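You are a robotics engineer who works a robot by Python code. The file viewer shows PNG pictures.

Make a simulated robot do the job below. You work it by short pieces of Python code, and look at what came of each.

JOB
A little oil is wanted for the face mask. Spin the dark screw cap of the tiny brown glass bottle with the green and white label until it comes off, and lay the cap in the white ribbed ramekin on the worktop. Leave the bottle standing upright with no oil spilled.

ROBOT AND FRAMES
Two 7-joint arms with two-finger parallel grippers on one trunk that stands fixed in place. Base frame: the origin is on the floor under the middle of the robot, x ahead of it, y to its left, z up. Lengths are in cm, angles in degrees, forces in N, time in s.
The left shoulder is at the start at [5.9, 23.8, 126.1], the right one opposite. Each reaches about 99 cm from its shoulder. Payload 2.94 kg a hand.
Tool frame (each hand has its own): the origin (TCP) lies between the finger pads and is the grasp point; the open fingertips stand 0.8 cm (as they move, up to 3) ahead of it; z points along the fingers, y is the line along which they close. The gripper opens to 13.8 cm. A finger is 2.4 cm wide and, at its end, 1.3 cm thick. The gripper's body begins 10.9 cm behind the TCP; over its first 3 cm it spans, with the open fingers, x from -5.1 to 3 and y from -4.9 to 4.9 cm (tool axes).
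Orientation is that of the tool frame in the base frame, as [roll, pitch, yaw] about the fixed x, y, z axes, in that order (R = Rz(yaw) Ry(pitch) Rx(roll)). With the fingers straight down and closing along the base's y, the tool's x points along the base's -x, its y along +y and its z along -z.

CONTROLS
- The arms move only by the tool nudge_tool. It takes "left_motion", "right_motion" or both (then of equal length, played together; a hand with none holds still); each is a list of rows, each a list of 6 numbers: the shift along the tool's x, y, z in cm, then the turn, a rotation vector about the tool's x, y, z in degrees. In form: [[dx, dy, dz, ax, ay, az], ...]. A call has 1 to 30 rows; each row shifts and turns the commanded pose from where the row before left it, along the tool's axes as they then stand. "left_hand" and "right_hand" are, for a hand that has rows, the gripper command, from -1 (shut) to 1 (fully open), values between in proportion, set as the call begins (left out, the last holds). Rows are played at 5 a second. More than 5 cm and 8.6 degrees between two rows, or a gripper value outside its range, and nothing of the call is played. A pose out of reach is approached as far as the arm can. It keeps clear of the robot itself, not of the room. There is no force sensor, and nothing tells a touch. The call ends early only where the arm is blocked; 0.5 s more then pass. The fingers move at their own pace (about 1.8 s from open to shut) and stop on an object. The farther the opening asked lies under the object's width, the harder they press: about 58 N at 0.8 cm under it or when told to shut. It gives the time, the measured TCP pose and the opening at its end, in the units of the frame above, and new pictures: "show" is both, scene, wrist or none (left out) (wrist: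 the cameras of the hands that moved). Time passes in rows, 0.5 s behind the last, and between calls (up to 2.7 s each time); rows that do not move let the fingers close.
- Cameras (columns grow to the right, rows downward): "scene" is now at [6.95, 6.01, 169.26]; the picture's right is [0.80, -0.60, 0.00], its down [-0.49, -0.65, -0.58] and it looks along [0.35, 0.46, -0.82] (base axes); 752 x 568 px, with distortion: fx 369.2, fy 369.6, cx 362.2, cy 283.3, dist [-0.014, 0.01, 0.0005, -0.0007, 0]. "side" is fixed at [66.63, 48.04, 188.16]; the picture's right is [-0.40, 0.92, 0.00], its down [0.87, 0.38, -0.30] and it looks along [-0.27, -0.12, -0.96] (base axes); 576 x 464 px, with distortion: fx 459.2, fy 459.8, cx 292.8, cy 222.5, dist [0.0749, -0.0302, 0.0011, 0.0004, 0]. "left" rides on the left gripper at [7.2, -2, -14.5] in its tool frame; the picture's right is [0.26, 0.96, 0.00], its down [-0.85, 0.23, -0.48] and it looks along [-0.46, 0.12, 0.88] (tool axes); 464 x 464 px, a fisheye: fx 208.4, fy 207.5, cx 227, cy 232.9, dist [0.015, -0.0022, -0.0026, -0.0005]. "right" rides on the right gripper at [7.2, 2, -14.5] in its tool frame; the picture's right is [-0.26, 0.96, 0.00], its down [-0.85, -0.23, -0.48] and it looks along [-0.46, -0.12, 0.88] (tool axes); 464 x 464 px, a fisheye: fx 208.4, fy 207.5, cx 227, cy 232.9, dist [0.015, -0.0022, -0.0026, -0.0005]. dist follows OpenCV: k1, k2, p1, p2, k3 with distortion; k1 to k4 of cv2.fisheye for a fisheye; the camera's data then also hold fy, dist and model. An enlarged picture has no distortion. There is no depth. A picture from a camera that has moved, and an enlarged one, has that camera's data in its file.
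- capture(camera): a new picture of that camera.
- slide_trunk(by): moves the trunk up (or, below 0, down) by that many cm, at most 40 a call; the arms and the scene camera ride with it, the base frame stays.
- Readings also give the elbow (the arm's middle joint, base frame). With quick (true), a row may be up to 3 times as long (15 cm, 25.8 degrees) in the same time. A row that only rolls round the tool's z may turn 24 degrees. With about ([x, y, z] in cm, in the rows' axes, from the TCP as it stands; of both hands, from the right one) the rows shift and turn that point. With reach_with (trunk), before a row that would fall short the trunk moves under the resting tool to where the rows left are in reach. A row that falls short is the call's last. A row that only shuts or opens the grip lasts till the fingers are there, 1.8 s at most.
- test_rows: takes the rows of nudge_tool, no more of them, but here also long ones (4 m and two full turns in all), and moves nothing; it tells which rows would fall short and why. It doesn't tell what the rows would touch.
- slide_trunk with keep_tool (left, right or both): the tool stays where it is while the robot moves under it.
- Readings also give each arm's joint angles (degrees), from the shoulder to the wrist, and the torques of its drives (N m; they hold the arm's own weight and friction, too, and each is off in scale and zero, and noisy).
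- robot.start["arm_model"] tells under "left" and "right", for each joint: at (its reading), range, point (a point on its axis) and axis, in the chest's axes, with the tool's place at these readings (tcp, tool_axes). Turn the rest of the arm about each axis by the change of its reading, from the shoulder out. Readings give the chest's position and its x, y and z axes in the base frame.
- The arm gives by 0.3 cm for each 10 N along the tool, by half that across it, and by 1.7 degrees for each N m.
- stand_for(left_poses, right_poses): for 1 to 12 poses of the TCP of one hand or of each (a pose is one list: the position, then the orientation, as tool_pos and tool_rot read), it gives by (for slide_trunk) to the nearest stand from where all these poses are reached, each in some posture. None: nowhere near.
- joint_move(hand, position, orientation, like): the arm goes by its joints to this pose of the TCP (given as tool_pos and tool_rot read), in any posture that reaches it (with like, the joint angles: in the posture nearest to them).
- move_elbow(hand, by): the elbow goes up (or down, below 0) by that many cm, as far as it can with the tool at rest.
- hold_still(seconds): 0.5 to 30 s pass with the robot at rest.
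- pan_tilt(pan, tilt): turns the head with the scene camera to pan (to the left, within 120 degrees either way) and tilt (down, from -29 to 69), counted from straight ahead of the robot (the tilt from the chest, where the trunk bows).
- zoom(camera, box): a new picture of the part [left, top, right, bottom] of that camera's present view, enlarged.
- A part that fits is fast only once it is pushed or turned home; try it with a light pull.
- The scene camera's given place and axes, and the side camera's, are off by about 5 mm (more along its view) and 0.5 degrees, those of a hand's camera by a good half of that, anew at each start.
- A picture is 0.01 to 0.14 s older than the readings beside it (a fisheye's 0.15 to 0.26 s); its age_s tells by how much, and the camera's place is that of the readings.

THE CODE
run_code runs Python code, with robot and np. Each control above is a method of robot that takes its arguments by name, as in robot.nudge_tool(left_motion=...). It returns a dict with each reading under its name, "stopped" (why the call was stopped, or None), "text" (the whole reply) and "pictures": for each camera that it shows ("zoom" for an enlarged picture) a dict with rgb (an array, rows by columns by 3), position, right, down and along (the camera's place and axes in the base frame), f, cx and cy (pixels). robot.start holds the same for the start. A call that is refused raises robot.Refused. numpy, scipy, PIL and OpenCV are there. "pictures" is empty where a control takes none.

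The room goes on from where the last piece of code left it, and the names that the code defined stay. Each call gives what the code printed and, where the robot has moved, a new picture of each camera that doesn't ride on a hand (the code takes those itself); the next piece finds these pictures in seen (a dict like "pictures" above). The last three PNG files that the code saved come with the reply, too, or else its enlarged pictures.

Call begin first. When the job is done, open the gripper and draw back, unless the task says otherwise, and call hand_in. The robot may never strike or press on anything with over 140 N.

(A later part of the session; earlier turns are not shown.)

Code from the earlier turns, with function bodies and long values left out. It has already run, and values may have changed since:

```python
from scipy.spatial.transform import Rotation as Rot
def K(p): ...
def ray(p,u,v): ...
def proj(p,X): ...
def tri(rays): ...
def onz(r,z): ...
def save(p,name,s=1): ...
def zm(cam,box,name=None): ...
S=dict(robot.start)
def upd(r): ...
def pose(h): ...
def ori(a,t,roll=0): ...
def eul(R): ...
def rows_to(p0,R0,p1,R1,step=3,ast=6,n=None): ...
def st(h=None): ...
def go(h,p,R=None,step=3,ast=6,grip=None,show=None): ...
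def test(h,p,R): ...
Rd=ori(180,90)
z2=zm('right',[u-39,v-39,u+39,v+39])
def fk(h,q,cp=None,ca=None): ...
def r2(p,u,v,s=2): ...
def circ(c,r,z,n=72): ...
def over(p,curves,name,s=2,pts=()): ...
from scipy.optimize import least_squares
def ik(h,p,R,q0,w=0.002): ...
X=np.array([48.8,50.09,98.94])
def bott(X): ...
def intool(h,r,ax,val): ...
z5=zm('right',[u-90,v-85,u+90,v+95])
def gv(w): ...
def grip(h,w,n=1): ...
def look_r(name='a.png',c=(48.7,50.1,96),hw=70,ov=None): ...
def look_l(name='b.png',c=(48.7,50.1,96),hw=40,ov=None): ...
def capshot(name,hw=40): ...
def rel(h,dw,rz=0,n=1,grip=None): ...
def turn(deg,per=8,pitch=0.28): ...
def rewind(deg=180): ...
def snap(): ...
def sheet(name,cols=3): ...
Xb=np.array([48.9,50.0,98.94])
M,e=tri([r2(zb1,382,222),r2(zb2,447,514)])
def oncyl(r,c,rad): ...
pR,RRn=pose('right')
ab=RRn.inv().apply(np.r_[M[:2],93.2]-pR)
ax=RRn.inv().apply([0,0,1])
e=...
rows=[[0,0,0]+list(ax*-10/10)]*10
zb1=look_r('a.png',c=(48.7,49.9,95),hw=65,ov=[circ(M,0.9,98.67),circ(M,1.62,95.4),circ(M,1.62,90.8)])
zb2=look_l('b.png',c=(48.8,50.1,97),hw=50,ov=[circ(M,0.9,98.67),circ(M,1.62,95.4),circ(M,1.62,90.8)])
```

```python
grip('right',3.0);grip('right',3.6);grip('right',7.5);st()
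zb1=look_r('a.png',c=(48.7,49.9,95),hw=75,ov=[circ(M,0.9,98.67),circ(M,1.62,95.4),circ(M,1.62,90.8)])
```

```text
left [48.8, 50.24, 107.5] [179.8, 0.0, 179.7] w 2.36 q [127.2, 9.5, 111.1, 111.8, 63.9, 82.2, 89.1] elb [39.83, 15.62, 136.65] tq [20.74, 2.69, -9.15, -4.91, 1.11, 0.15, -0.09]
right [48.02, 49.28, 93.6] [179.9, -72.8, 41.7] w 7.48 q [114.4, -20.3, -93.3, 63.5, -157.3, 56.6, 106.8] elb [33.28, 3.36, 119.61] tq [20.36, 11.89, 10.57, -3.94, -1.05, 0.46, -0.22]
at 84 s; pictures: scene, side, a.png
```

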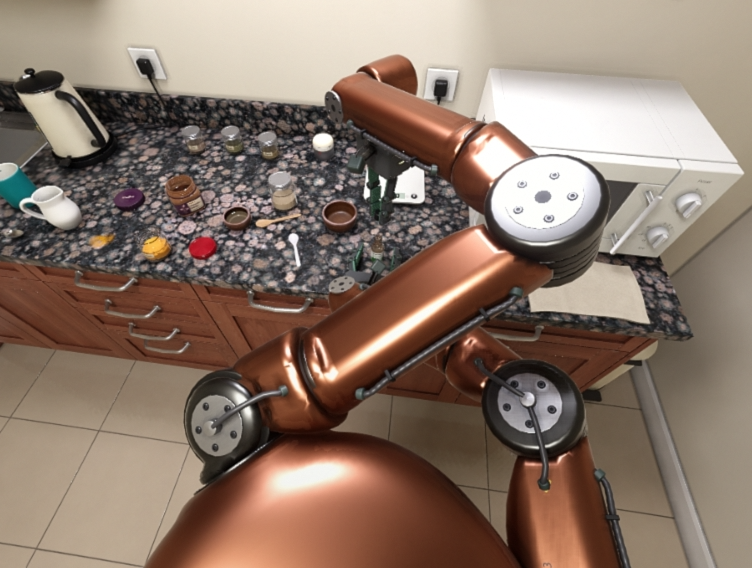

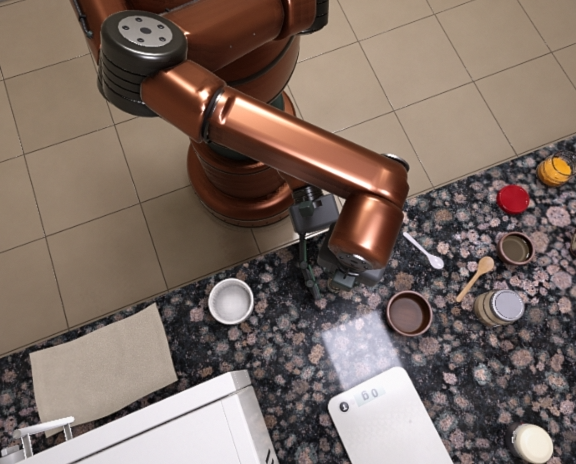

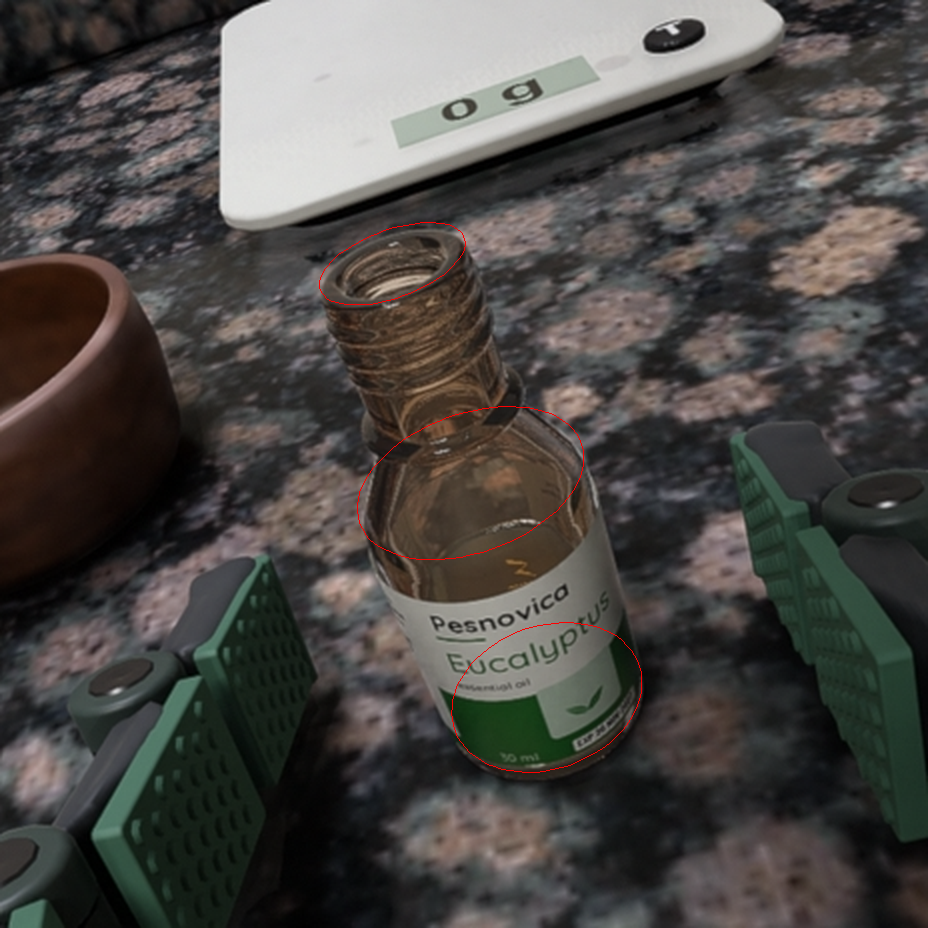

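```python
rows=[[0,0,-1,0,0,0]]*9
print(robot.test_rows(right_motion=rows)['text'])
r=upd(robot.nudge_tool(right_motion=rows));st('right')
P1=np.array([43,33,101.]);R1=ori(55,17)
r=test('right',P1,R1)
if 'every row' in r['text']:
    go('right',P1,R1,step=2);st('right')
    P2=np.array([54,6,101.]);R2=ori(72,15)
    r=test('right',P2,R2)
    if 'every row' in r['text']: go('right',P2,R2,step=2.5)
st()
save(robot.capture(camera='right')['pictures']['right'],'r.png',1.6)
```

```text
every row is in reach
right [41.44, 43.44, 96.15] [-180.0, -72.8, 41.7] w 7.51 q [119.5, -13.4, -90.7, 86.0, -156.1, 71.2, 112.8] elb [35.08, 1.34, 124.43] tq [19.3, 12.96, 11.68, -3.19, -1.05, 0.67, -0.17]
right hand would fall short: row 20 (row 20: joint 5 at its end (1 is at the shoulder); short by 0.3 cm and 1.0 degrees; another posture of the arm reaches the last pose; with reach_with the robot looks for a place from which the rows are in reach)
left [48.79, 50.23, 107.51] [179.8, 0.0, 179.7] w 2.36 q [127.3, 9.6, 111.0, 111.8, 63.7, 82.4, 89.1] elb [39.78, 15.13, 136.53] tq [20.42, 2.69, -8.83, -4.67, 1.14, 0.13, -0.04]
right [41.44, 43.44, 96.15] [-180.0, -72.8, 41.7] w 7.51 q [119.5, -13.4, -90.7, 86.0, -156.1, 71.2, 112.8] elb [35.08, 1.34, 124.43] tq [19.3, 12.96, 11.68, -3.19, -1.05, 0.67, -0.17]
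at 86 s; pictures: scene, side, r.png
```

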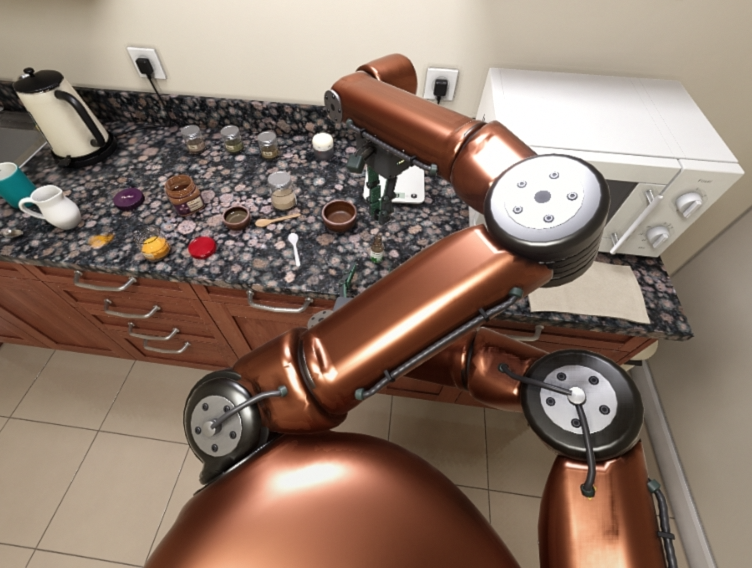

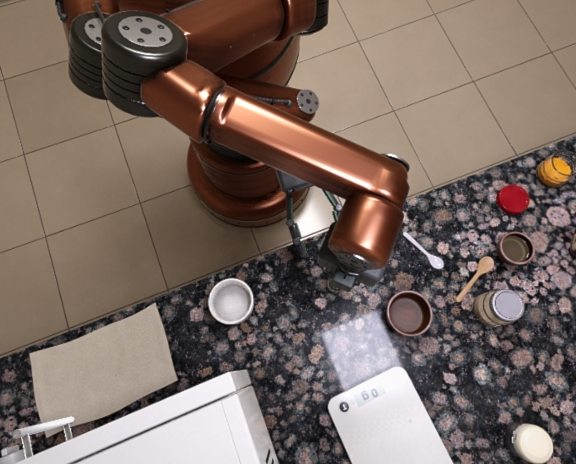

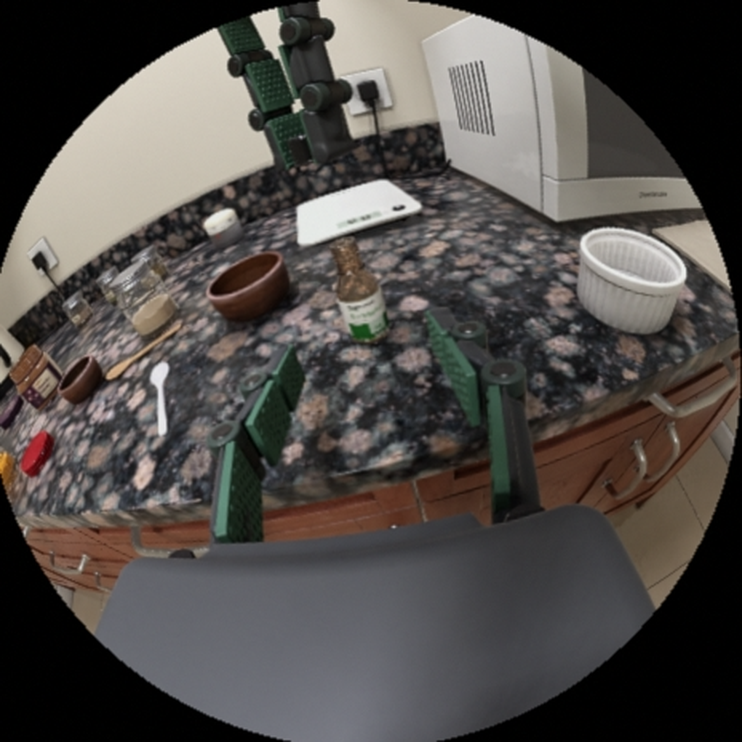

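```python
p0,R0=pose('right')
def path(p0,R0,ws,step=2.5):
    rows=[]
    for p,R in ws:
        rows+=rows_to(p0,R0,p,R,step=step);p0,R0=np.array(p,float),R
    return rows
for a1,t1,a2,t2,z2_ in [(42,17,55,20,103),(42,25,60,35,104),(42,17,45,20,103),(40,17,35,20,103),(40,17,25,25,105)]:
    rows=path(p0,R0,[([41,34,102],ori(a1,t1)),([52,5,z2_],ori(a2,t2))])
    print(a1,t1,a2,t2,len(rows),robot.test_rows(right_motion=rows)['text'])
pr=robot.capture(camera='right')['pictures']['right'];u,v=proj(pr,[60,32,95])[0]
zr=zm('right',[u-60,v-70,u+60,v+50]);over(zr,[],'a.png')
pl=robot.capture(camera='left')['pictures']['left'];u,v=proj(pl,[60,32,95])[0]
zl=zm('left',[u-55,v-45,u+55,v+65]);over(zl,[],'b.png')
```

```text
42 17 55 20 18 every row is in reach
42 25 60 35 18 every row is in reach
42 17 45 20 18 every row is in reach
40 17 35 20 18 every row is in reach
40 17 25 25 18 every row is in reach
at 86 s; pictures: scene, side, a.png, b.png
```

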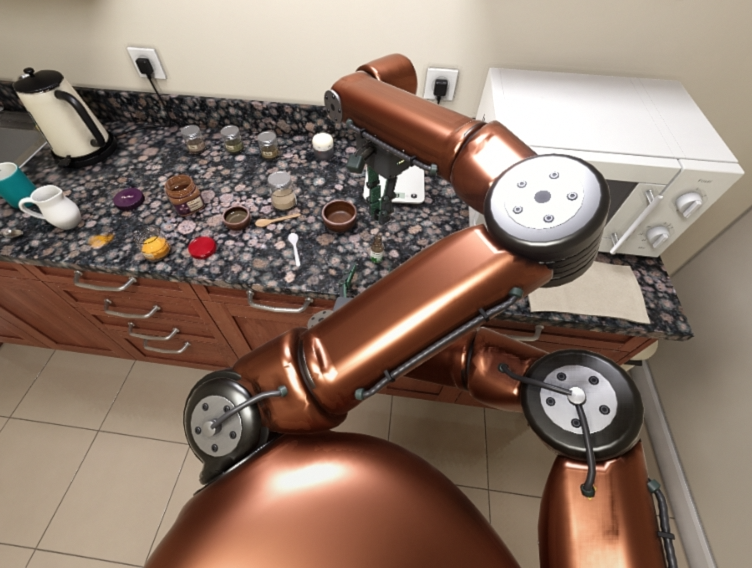

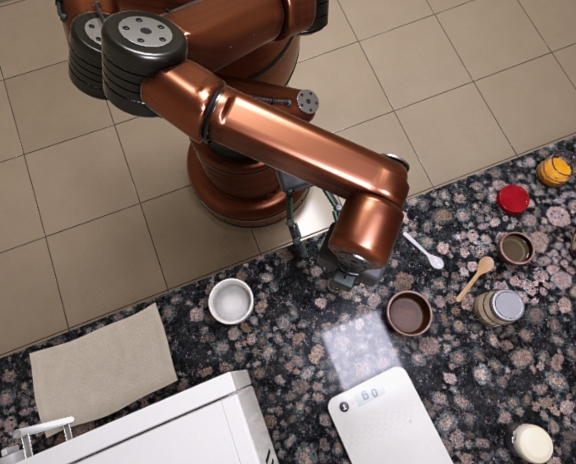

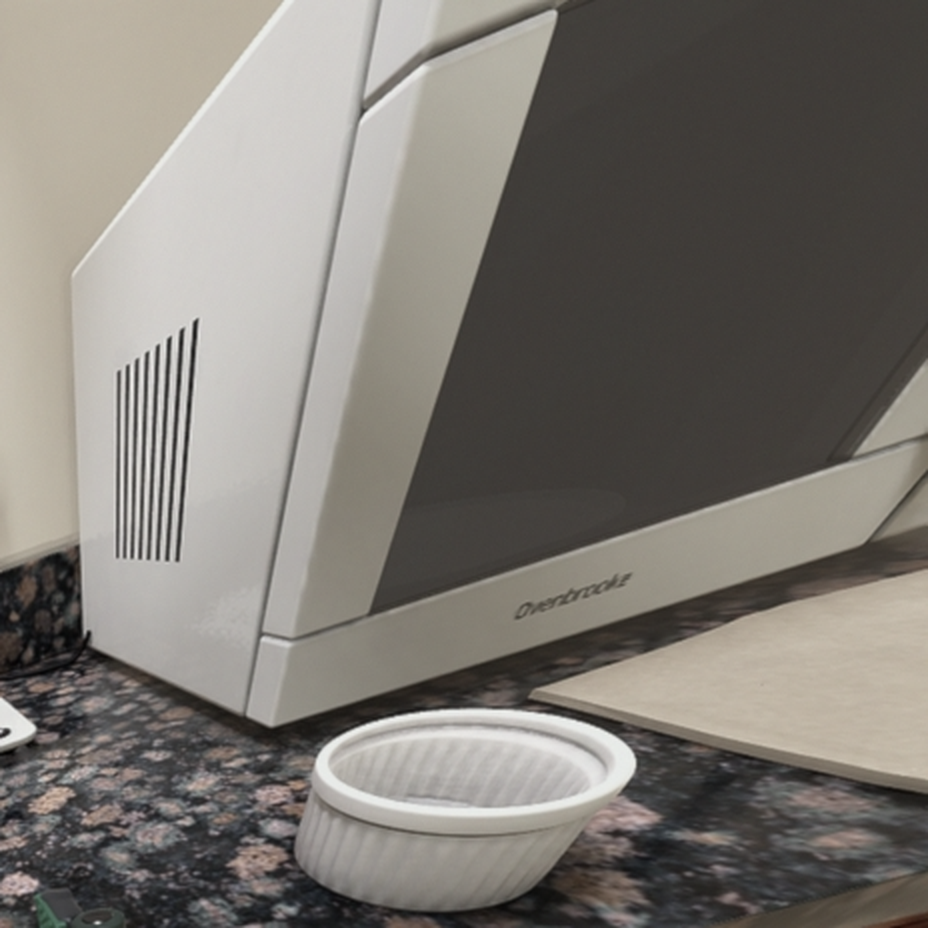

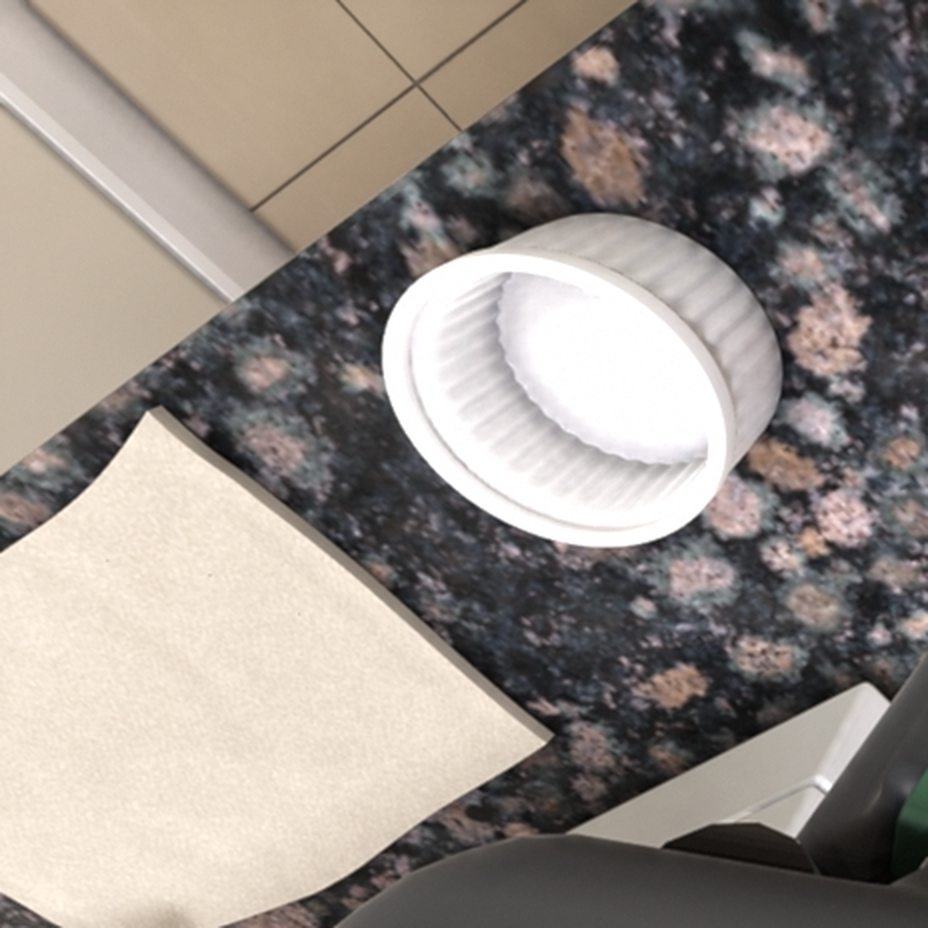

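```python
ptsL=[(383,362),(440,268),(500,252),(650,290),(735,420),(700,510),(610,547),(480,500),(415,440)]
ptsR=[(314,768),(470,709),(560,716),(636,765),(590,805),(470,820),(360,805),(380,724)]
def f(x):
    return [np.linalg.norm(onz(r2(p,*o),x[2])[:2]-x[:2])-x[3] for p,pts in((zl,ptsL),(zr,ptsR)) for o in pts]
s=least_squares(f,[60,32,95,4.6]);print(s.x,np.round(s.fun,2));RK=s.x
print('mw corner',tri([r2(zr,274,728),r2(zl,866,683)]))
print('mw face',onz(r2(zr,860,548),91.8))
print('floor edge',[np.linalg.norm(onz(r2(zl,*o),zf)[:2]-RK[:2]).round(2) for zf in(91,91.3,91.6) for o in[(499,315),(540,415),(600,452),(680,464)]])
rows=path(p0,R0,[([41,34,102],ori(42,17)),([52,5,103],ori(55,20))])
r=upd(robot.nudge_tool(right_motion=rows));st()
save(robot.capture(camera='right')['pictures']['right'],'r.png',1.6)
```

```text
[60.3  31.75 95.22  4.62] [-0.22 -0.28 -0.18  0.32  0.23 -0.04  0.06 -0.24 -0.23 -0.27  0.3   0.41  0.19  0.23  0.09 -0.02 -0.36]
mw corner (array([71.66, 39.68, 91.82]), [0.10012947108141465, 0.10012947108141618])
mw face [96.11 14.94 91.8 ]
floor edge [np.float64(4.04), np.float64(4.56), np.float64(4.49), np.float64(4.3), np.float64(3.84), np.float64(4.27), np.float64(4.23), np.float64(4.14), np.float64(3.66), np.float64(3.99), np.float64(3.98), np.float64(3.98)]
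left [48.8, 50.17, 107.52] [179.8, 0.0, 179.7] w 2.36 q [126.9, 9.5, 111.4, 111.9, 64.2, 82.0, 89.0] elb [39.65, 15.28, 136.78] tq [20.96, 2.77, -9.06, -4.91, 1.02, 0.19, 0.02]
right [51.96, 5.14, 102.92] [179.1, -70.1, 55.6] w 7.51 q [86.3, 62.8, -75.7, 133.2, -154.0, 35.2, 73.2] elb [36.42, -48.24, 121.91] tq [22.67, 4.81, 12.83, -1.07, -0.29, -0.31, -0.24]
at 91 s; pictures: scene, side, r.png
```

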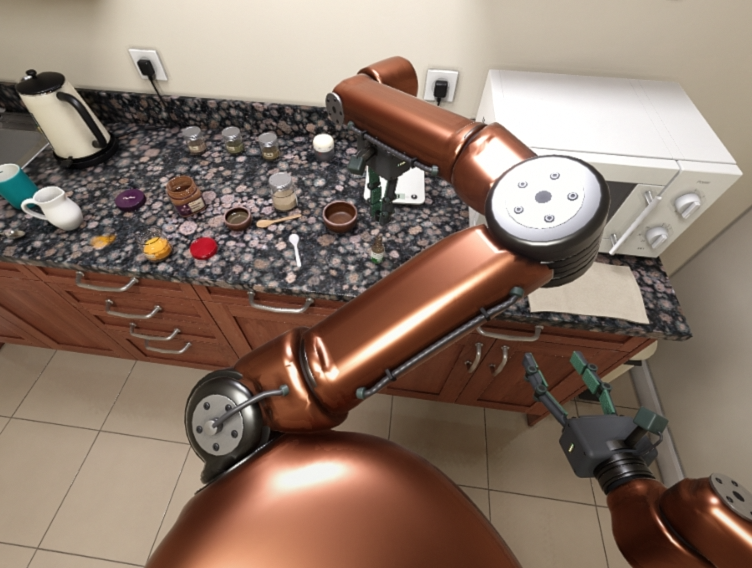

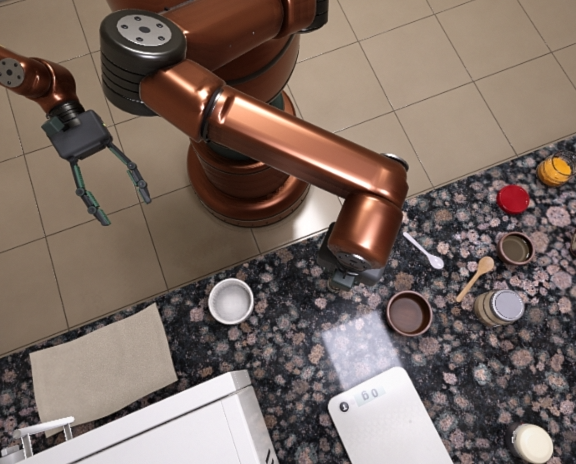

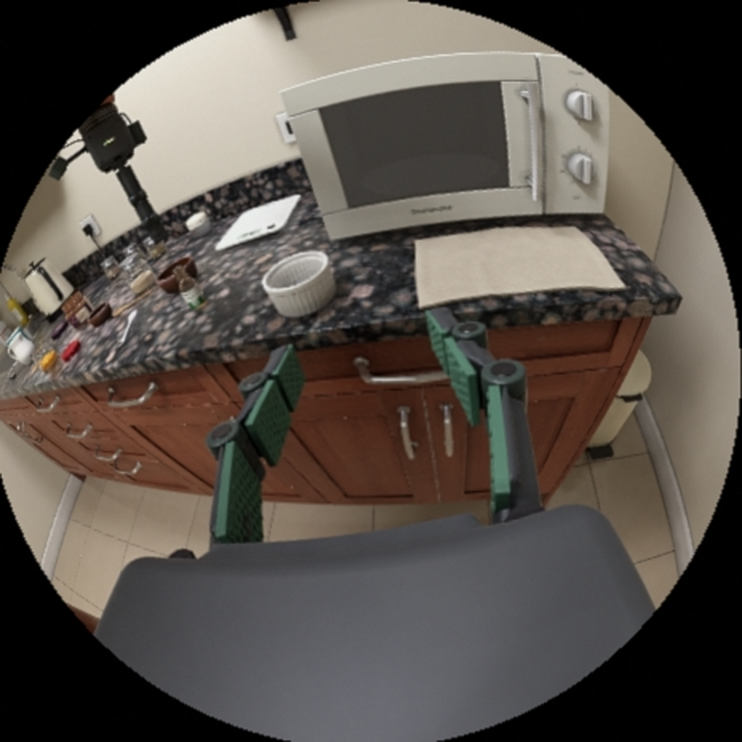

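```python
P=np.array([RK[0],RK[1],106.])
r=test('left',P,Rd)
r2_=test('left',[RK[0],RK[1],94.3],Rd)
if 'every row' in r['text']:
    go('left',P,Rd,step=1.5);st()
    zl2=look_l('b.png',c=(RK[0],RK[1],95),hw=55,ov=[circ(RK,RK[3],RK[2])])
    zr2=look_r('a.png',c=(RK[0],RK[1],99),hw=50,ov=[circ(RK,RK[3],RK[2])])
```

```text
every row is in reach
every row is in reach
left [60.36, 31.69, 106.05] [-179.7, 0.0, -179.7] w 2.36 q [127.6, -9.2, 118.3, 103.3, 71.3, 88.6, 114.9] elb [37.22, 4.44, 131.7] tq [23.82, 8.12, -9.38, -3.39, 1.21, 0.25, -0.08]
right [51.95, 5.15, 102.94] [179.0, -70.2, 55.6] w 7.51 q [86.3, 62.8, -75.7, 133.2, -154.0, 35.2, 73.2] elb [36.58, -48.28, 121.8] tq [22.82, 5.73, 12.7, -0.92, -0.34, -0.41, -0.21]
at 95 s; pictures: scene, side, b.png, a.png
```

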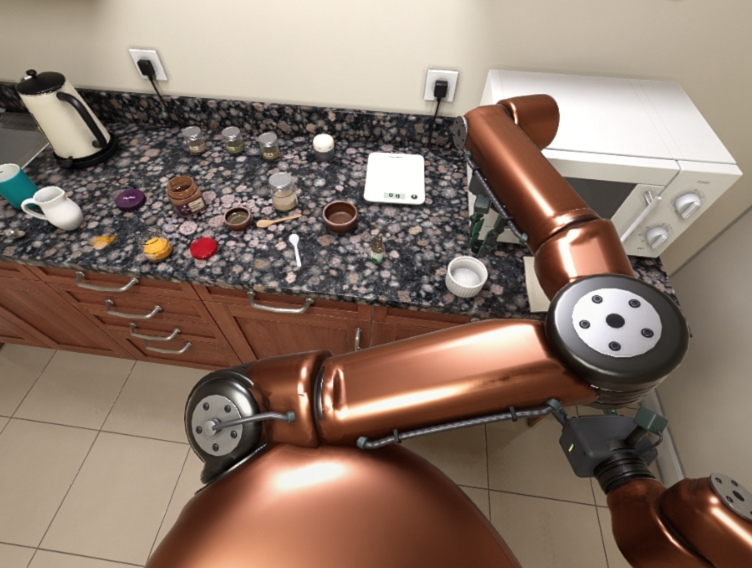

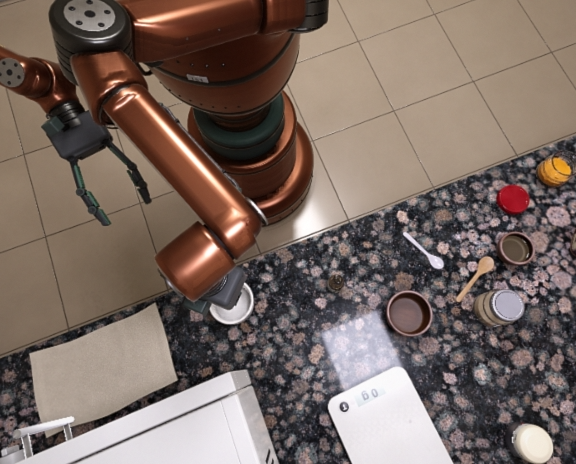

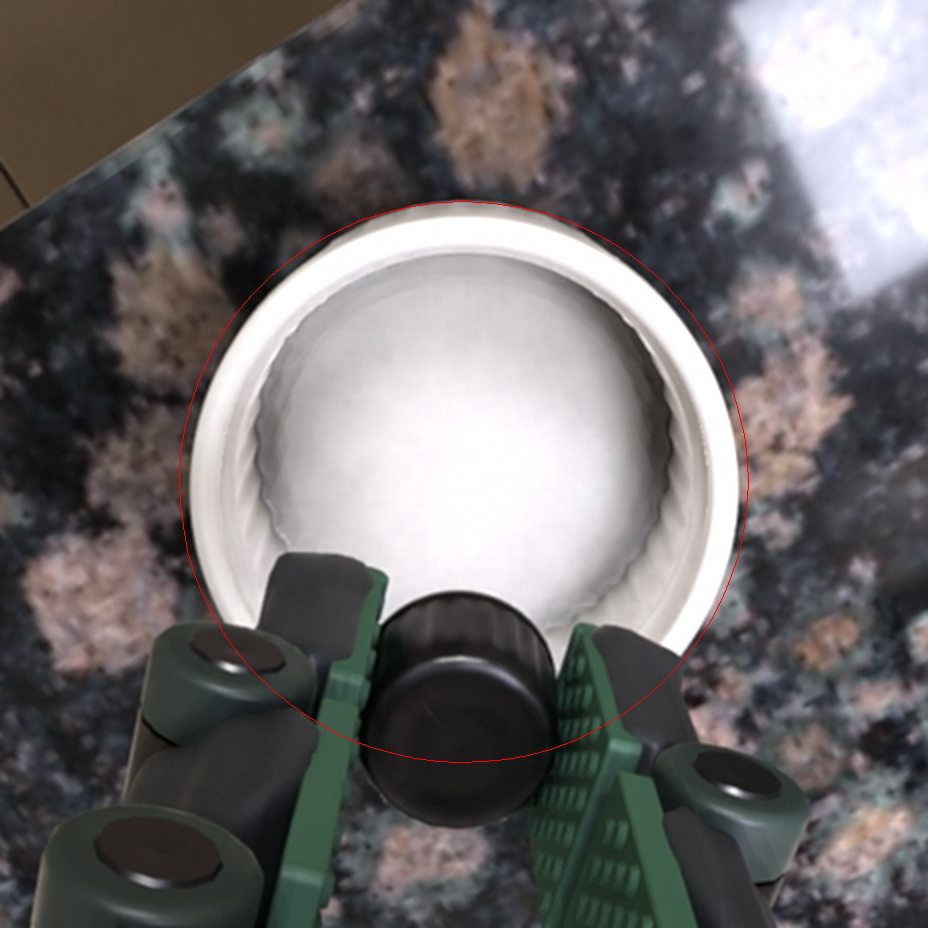

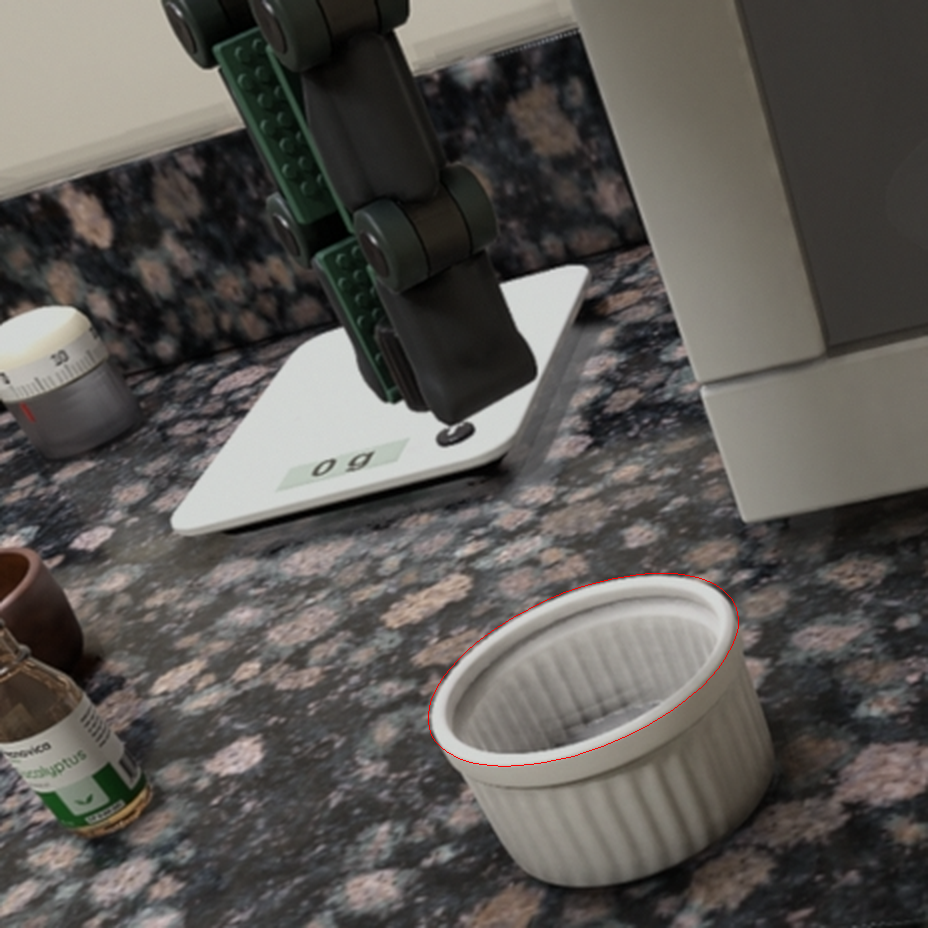

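```python
r=upd(robot.nudge_tool(left_motion=[[0,0,1,0,0,0]]*7));st('left')
r=upd(robot.nudge_tool(left_motion=[[0,0,0.47,0,0,0]]*8));st('left')
zl2=look_l('b.png',c=(RK[0],RK[1],94),hw=80)
zr2=look_r('a.png',c=(RK[0],RK[1],95),hw=40)
```

```text
left [60.33, 31.7, 99.24] [-180.0, 0.4, -179.8] w 2.36 q [123.9, -11.5, 122.3, 106.9, 77.0, 82.9, 113.0] elb [37.89, 3.64, 128.41] tq [23.08, 8.13, -9.94, -2.54, 1.15, 0.1, -0.09]
left [60.31, 31.6, 95.31] [-179.9, 0.4, -179.8] w 2.36 q [121.0, -12.7, 124.1, 107.9, 80.8, 80.5, 112.1] elb [38.42, 3.4, 126.04] tq [23.22, 7.14, -9.97, -1.88, 1.17, 0.1, -0.08]
at 99 s; pictures: scene, side, b.png, a.png
```

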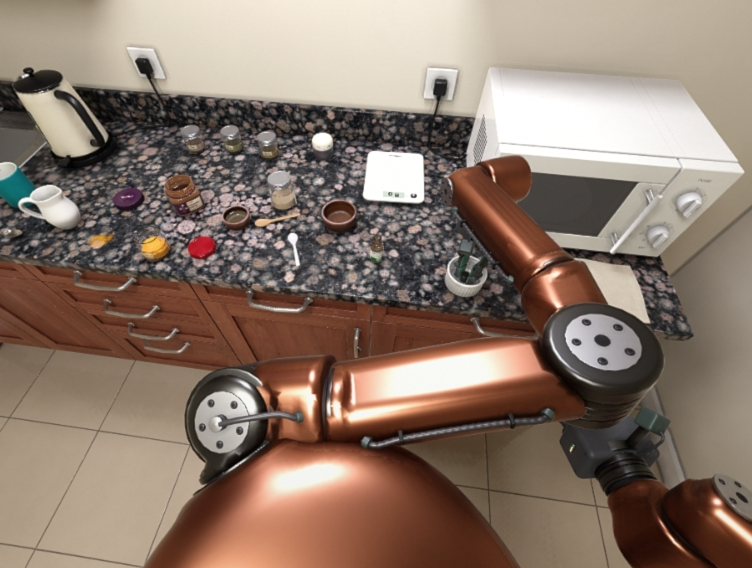

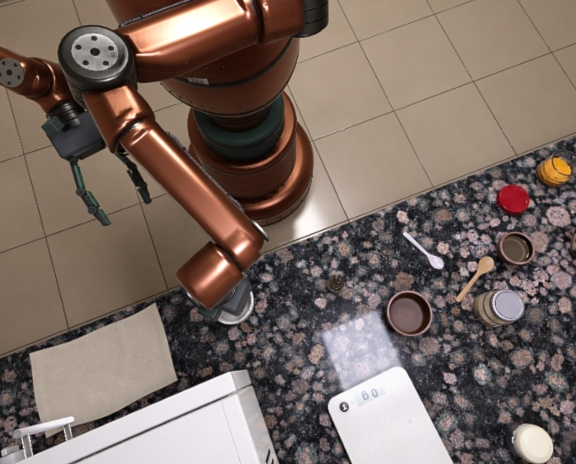

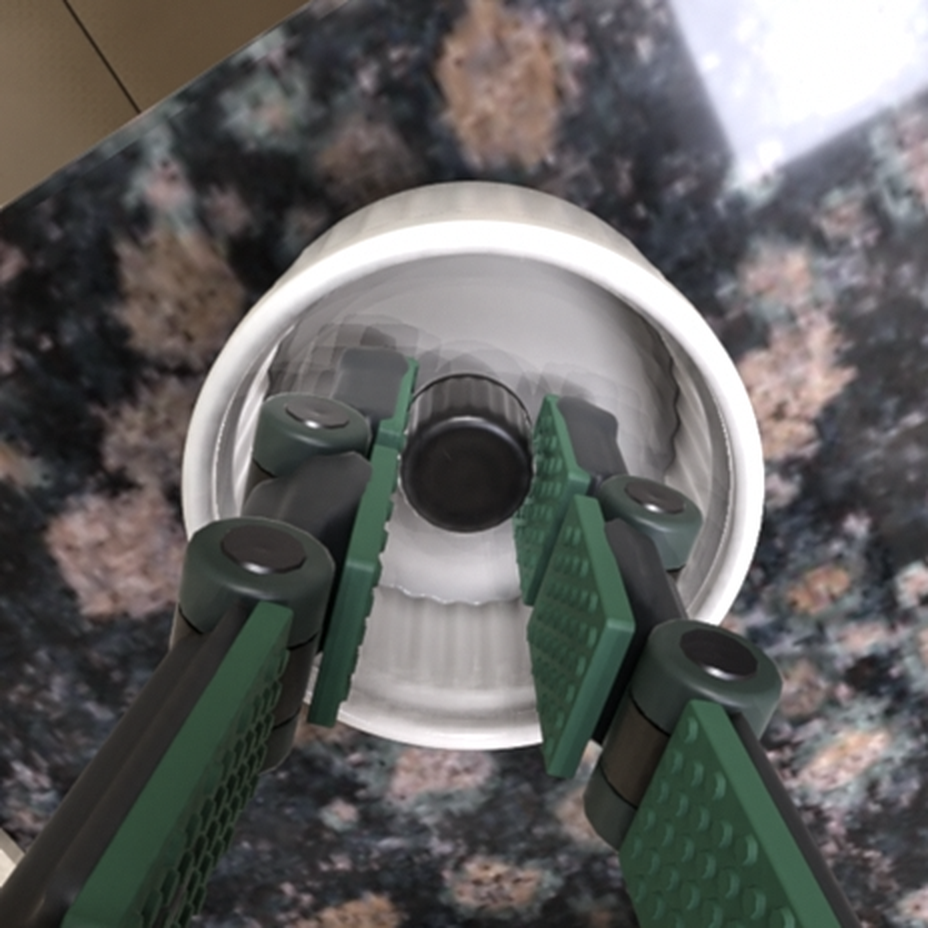

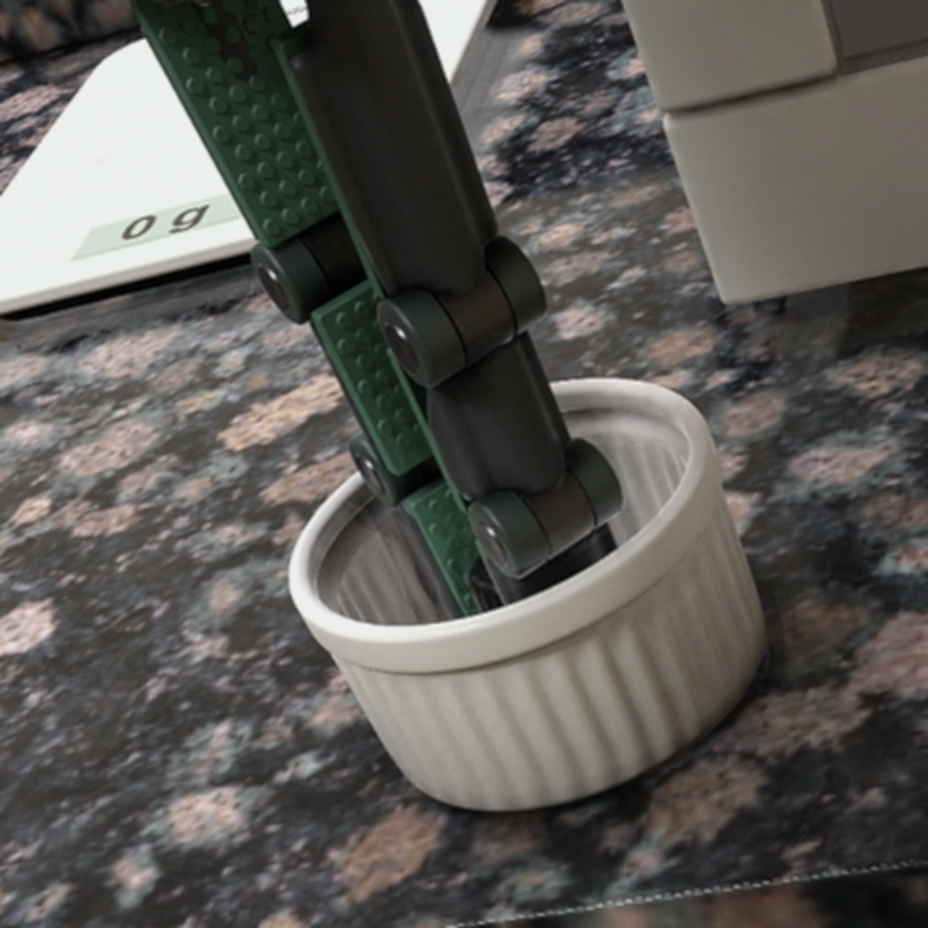

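```python
r=upd(robot.nudge_tool(left_motion=[[0,0.12,0.1,0,0,0]]))
tq=[]
for k in range(3):
    r=upd(robot.hold_still(seconds=0.5));tq.append(S['left_joint torques'])
t0=np.mean(tq,0);print(t0,S['left_tool_pos'])
for k in range(8):
    r=upd(robot.nudge_tool(left_motion=[[0,0,0.15,0,0,0]]))
    d=np.array(S['left_joint torques'])-t0;print(S['left_tool_pos'],S['left_width'],d)
    if d[0]<-1.4 and np.linalg.norm(d[:4])>1.9: break
zl2=look_l('b.png',c=(RK[0],RK[1],93),hw=55)
```

```text
[ 23.63   7.85 -10.08  -2.19   1.11   0.16  -0.04] [60.26, 31.62, 95.29]
[60.4, 31.75, 95.2] 2.36 [-0.33 -0.85 -0.04 -0.17  0.03 -0.05 -0.01]
[60.35, 31.84, 95.08] 2.36 [-0.11 -0.31 -0.06 -0.56  0.04 -0.02  0.02]
[60.5, 31.8, 94.78] 2.36 [-0.29 -0.52  0.29  0.04  0.06 -0.09 -0.03]
[60.33, 31.79, 94.79] 2.36 [-0.73  0.35 -0.38 -0.16 -0.05 -0.14 -0.04]
[60.41, 31.88, 94.7] 2.36 [-2.38 -0.01  1.32 -0.34 -0.1  -0.02 -0.01]
at 105 s; pictures: scene, side, b.png
```

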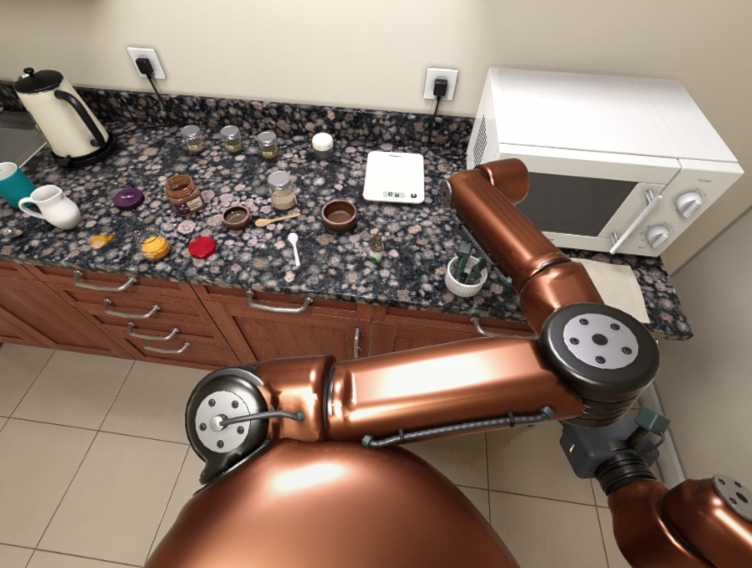

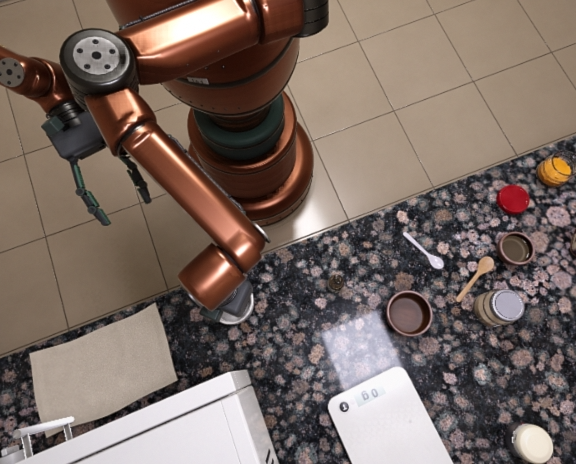

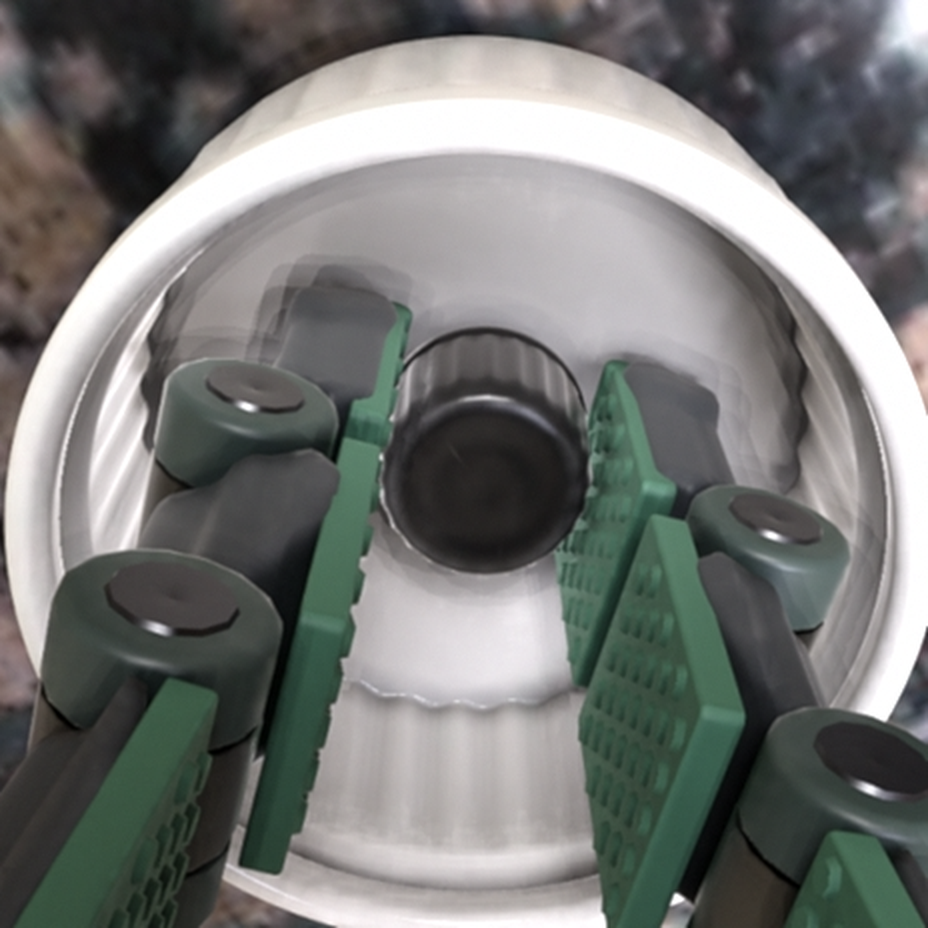

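```python
r=upd(robot.nudge_tool(left_motion=[[0,0,-0.1,0,0,0]]))
grip('left',2.3);grip('left',2.95);st('left')
zl2=look_l('a.png',c=(RK[0],RK[1],93),hw=55)
r=upd(robot.nudge_tool(left_motion=[[0,0,-0.5,0,0,0]]*6+[[0,0,-1,0,0,0]]*8));st('left')
zl2=look_l('b.png',c=(RK[0],RK[1],93),hw=55,ov=[circ(RK,RK[3],RK[2])])
```

```text
left [60.31, 31.93, 94.79] [-180.0, 0.0, -179.8] w 2.91 q [120.1, -12.5, 124.1, 107.4, 81.1, 80.3, 112.1] elb [38.56, 3.94, 125.85] tq [21.68, 7.76, -8.74, -1.74, 0.75, 0.15, -0.03]
left [60.46, 31.95, 105.6] [179.9, 0.0, -179.8] w 2.91 q [127.8, -9.2, 118.2, 103.6, 71.1, 88.2, 114.8] elb [37.1, 4.55, 131.18] tq [23.69, 8.02, -10.13, -3.92, 1.03, 0.28, 0.02]
at 110 s; pictures: scene, side, a.png, b.png
```

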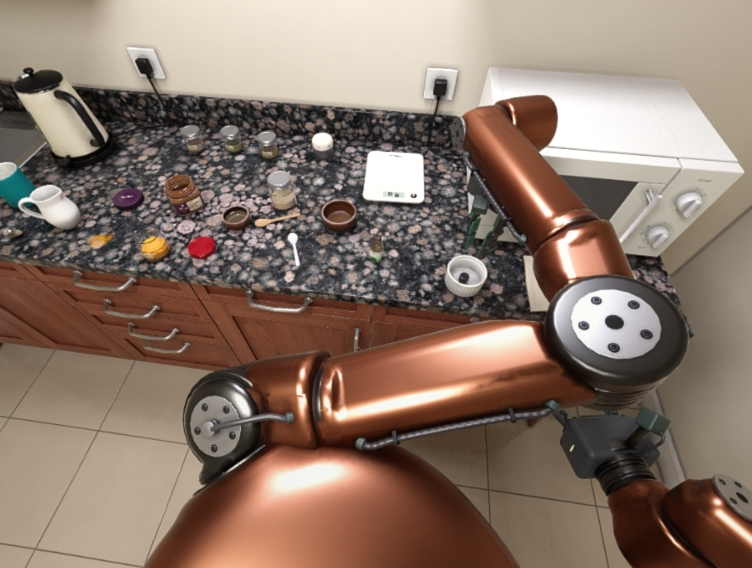

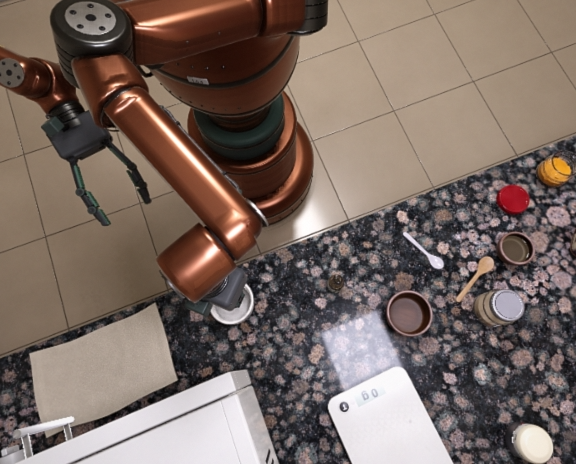

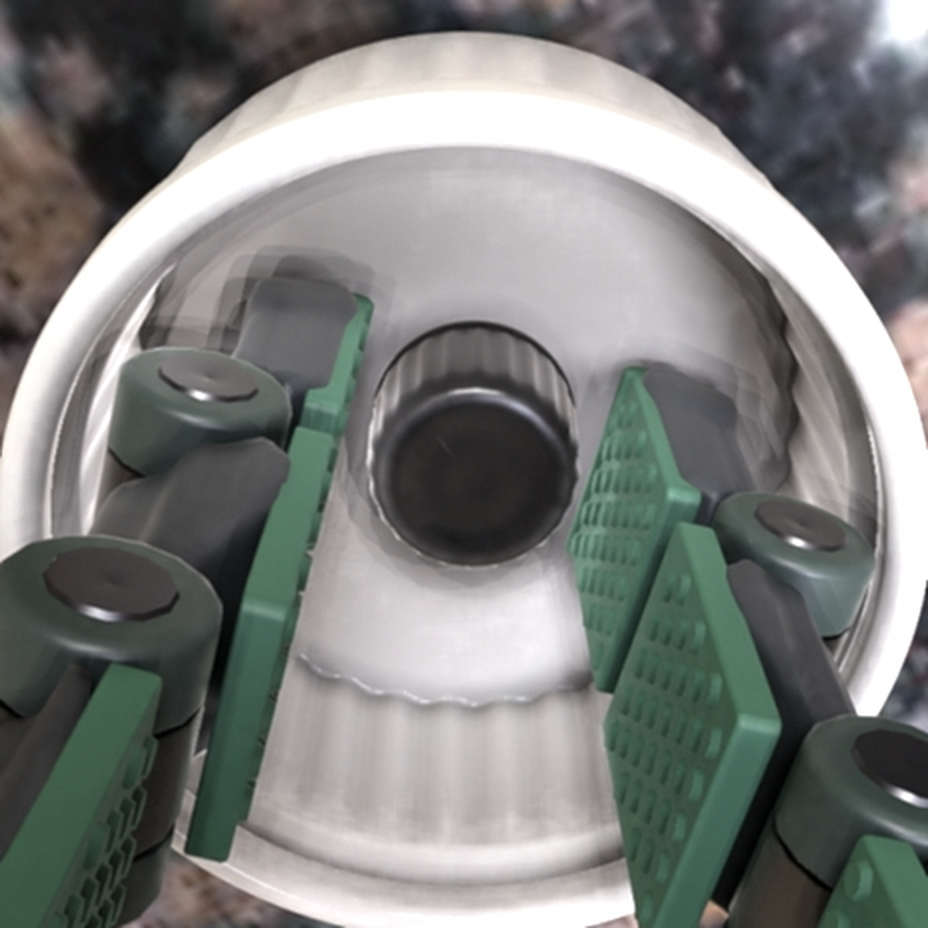

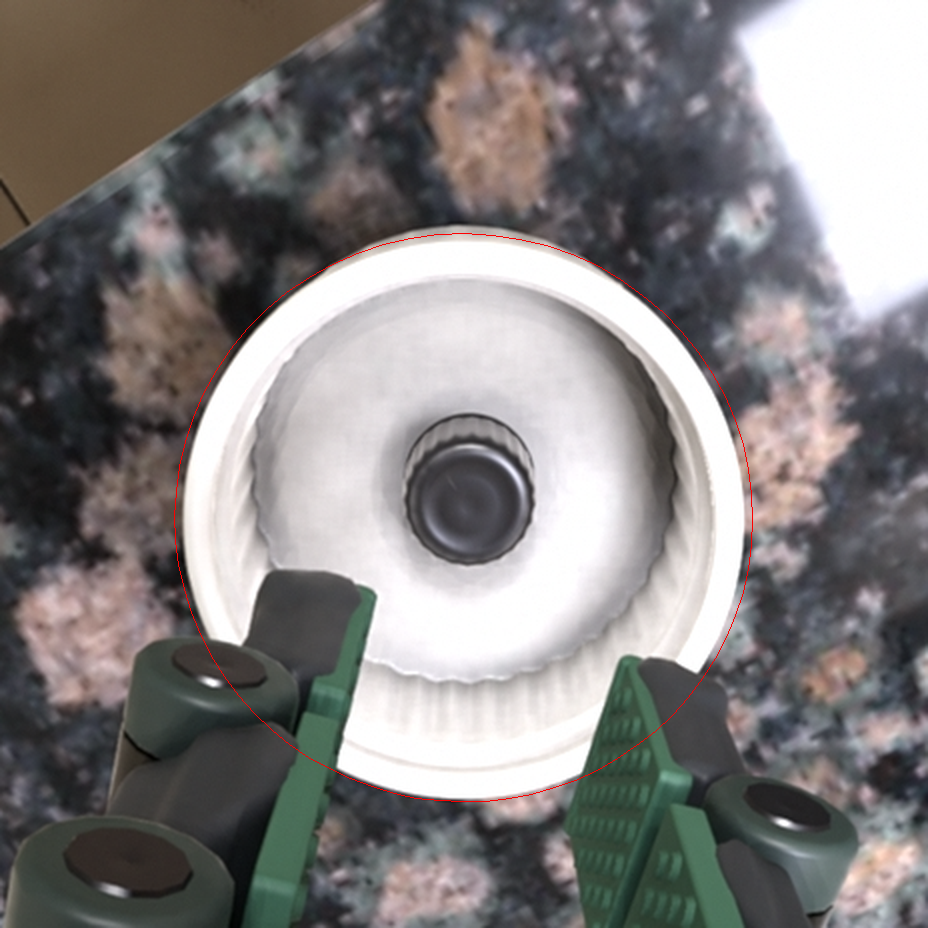

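```python
p0,R0=pose('left')
rows=path(p0,R0,[([54,36,116],Rd),([30,56,121],Rd)])
t=robot.test_rows(left_motion=rows)['text'];print(t)
if 'every row' in t:
    r=upd(robot.nudge_tool(left_motion=rows))
    r=upd(robot.nudge_tool(left_motion=[[0]*6],right_motion=[[0]*6],left_hand=1,right_hand=1))
upd(robot.hold_still(seconds=2));st()
zf=zm('side',[180,200,460,400],'a.png')
zl2=look_l('b.png',c=(48.7,49.9,94),hw=39)
zr2=look_r('c.png',c=(54,41,94),hw=55)
```

```text
every row is in reach
left [29.97, 55.97, 120.77] [179.9, -0.1, 179.9] w 13.76 q [145.9, 21.6, 92.2, 115.2, 38.8, 82.6, 74.5] elb [30.69, 20.18, 148.43] tq [12.91, -3.19, -5.91, -8.26, 1.13, 0.18, -0.04]
right [51.97, 5.12, 102.93] [179.1, -70.1, 55.6] w 13.77 q [87.1, 63.2, -75.5, 133.4, -153.0, 35.3, 72.9] elb [36.78, -48.26, 121.57] tq [22.62, 5.33, 12.52, -1.04, -0.29, -0.39, -0.21]
at 118 s; pictures: scene, side, a.png, b.png, c.png
```

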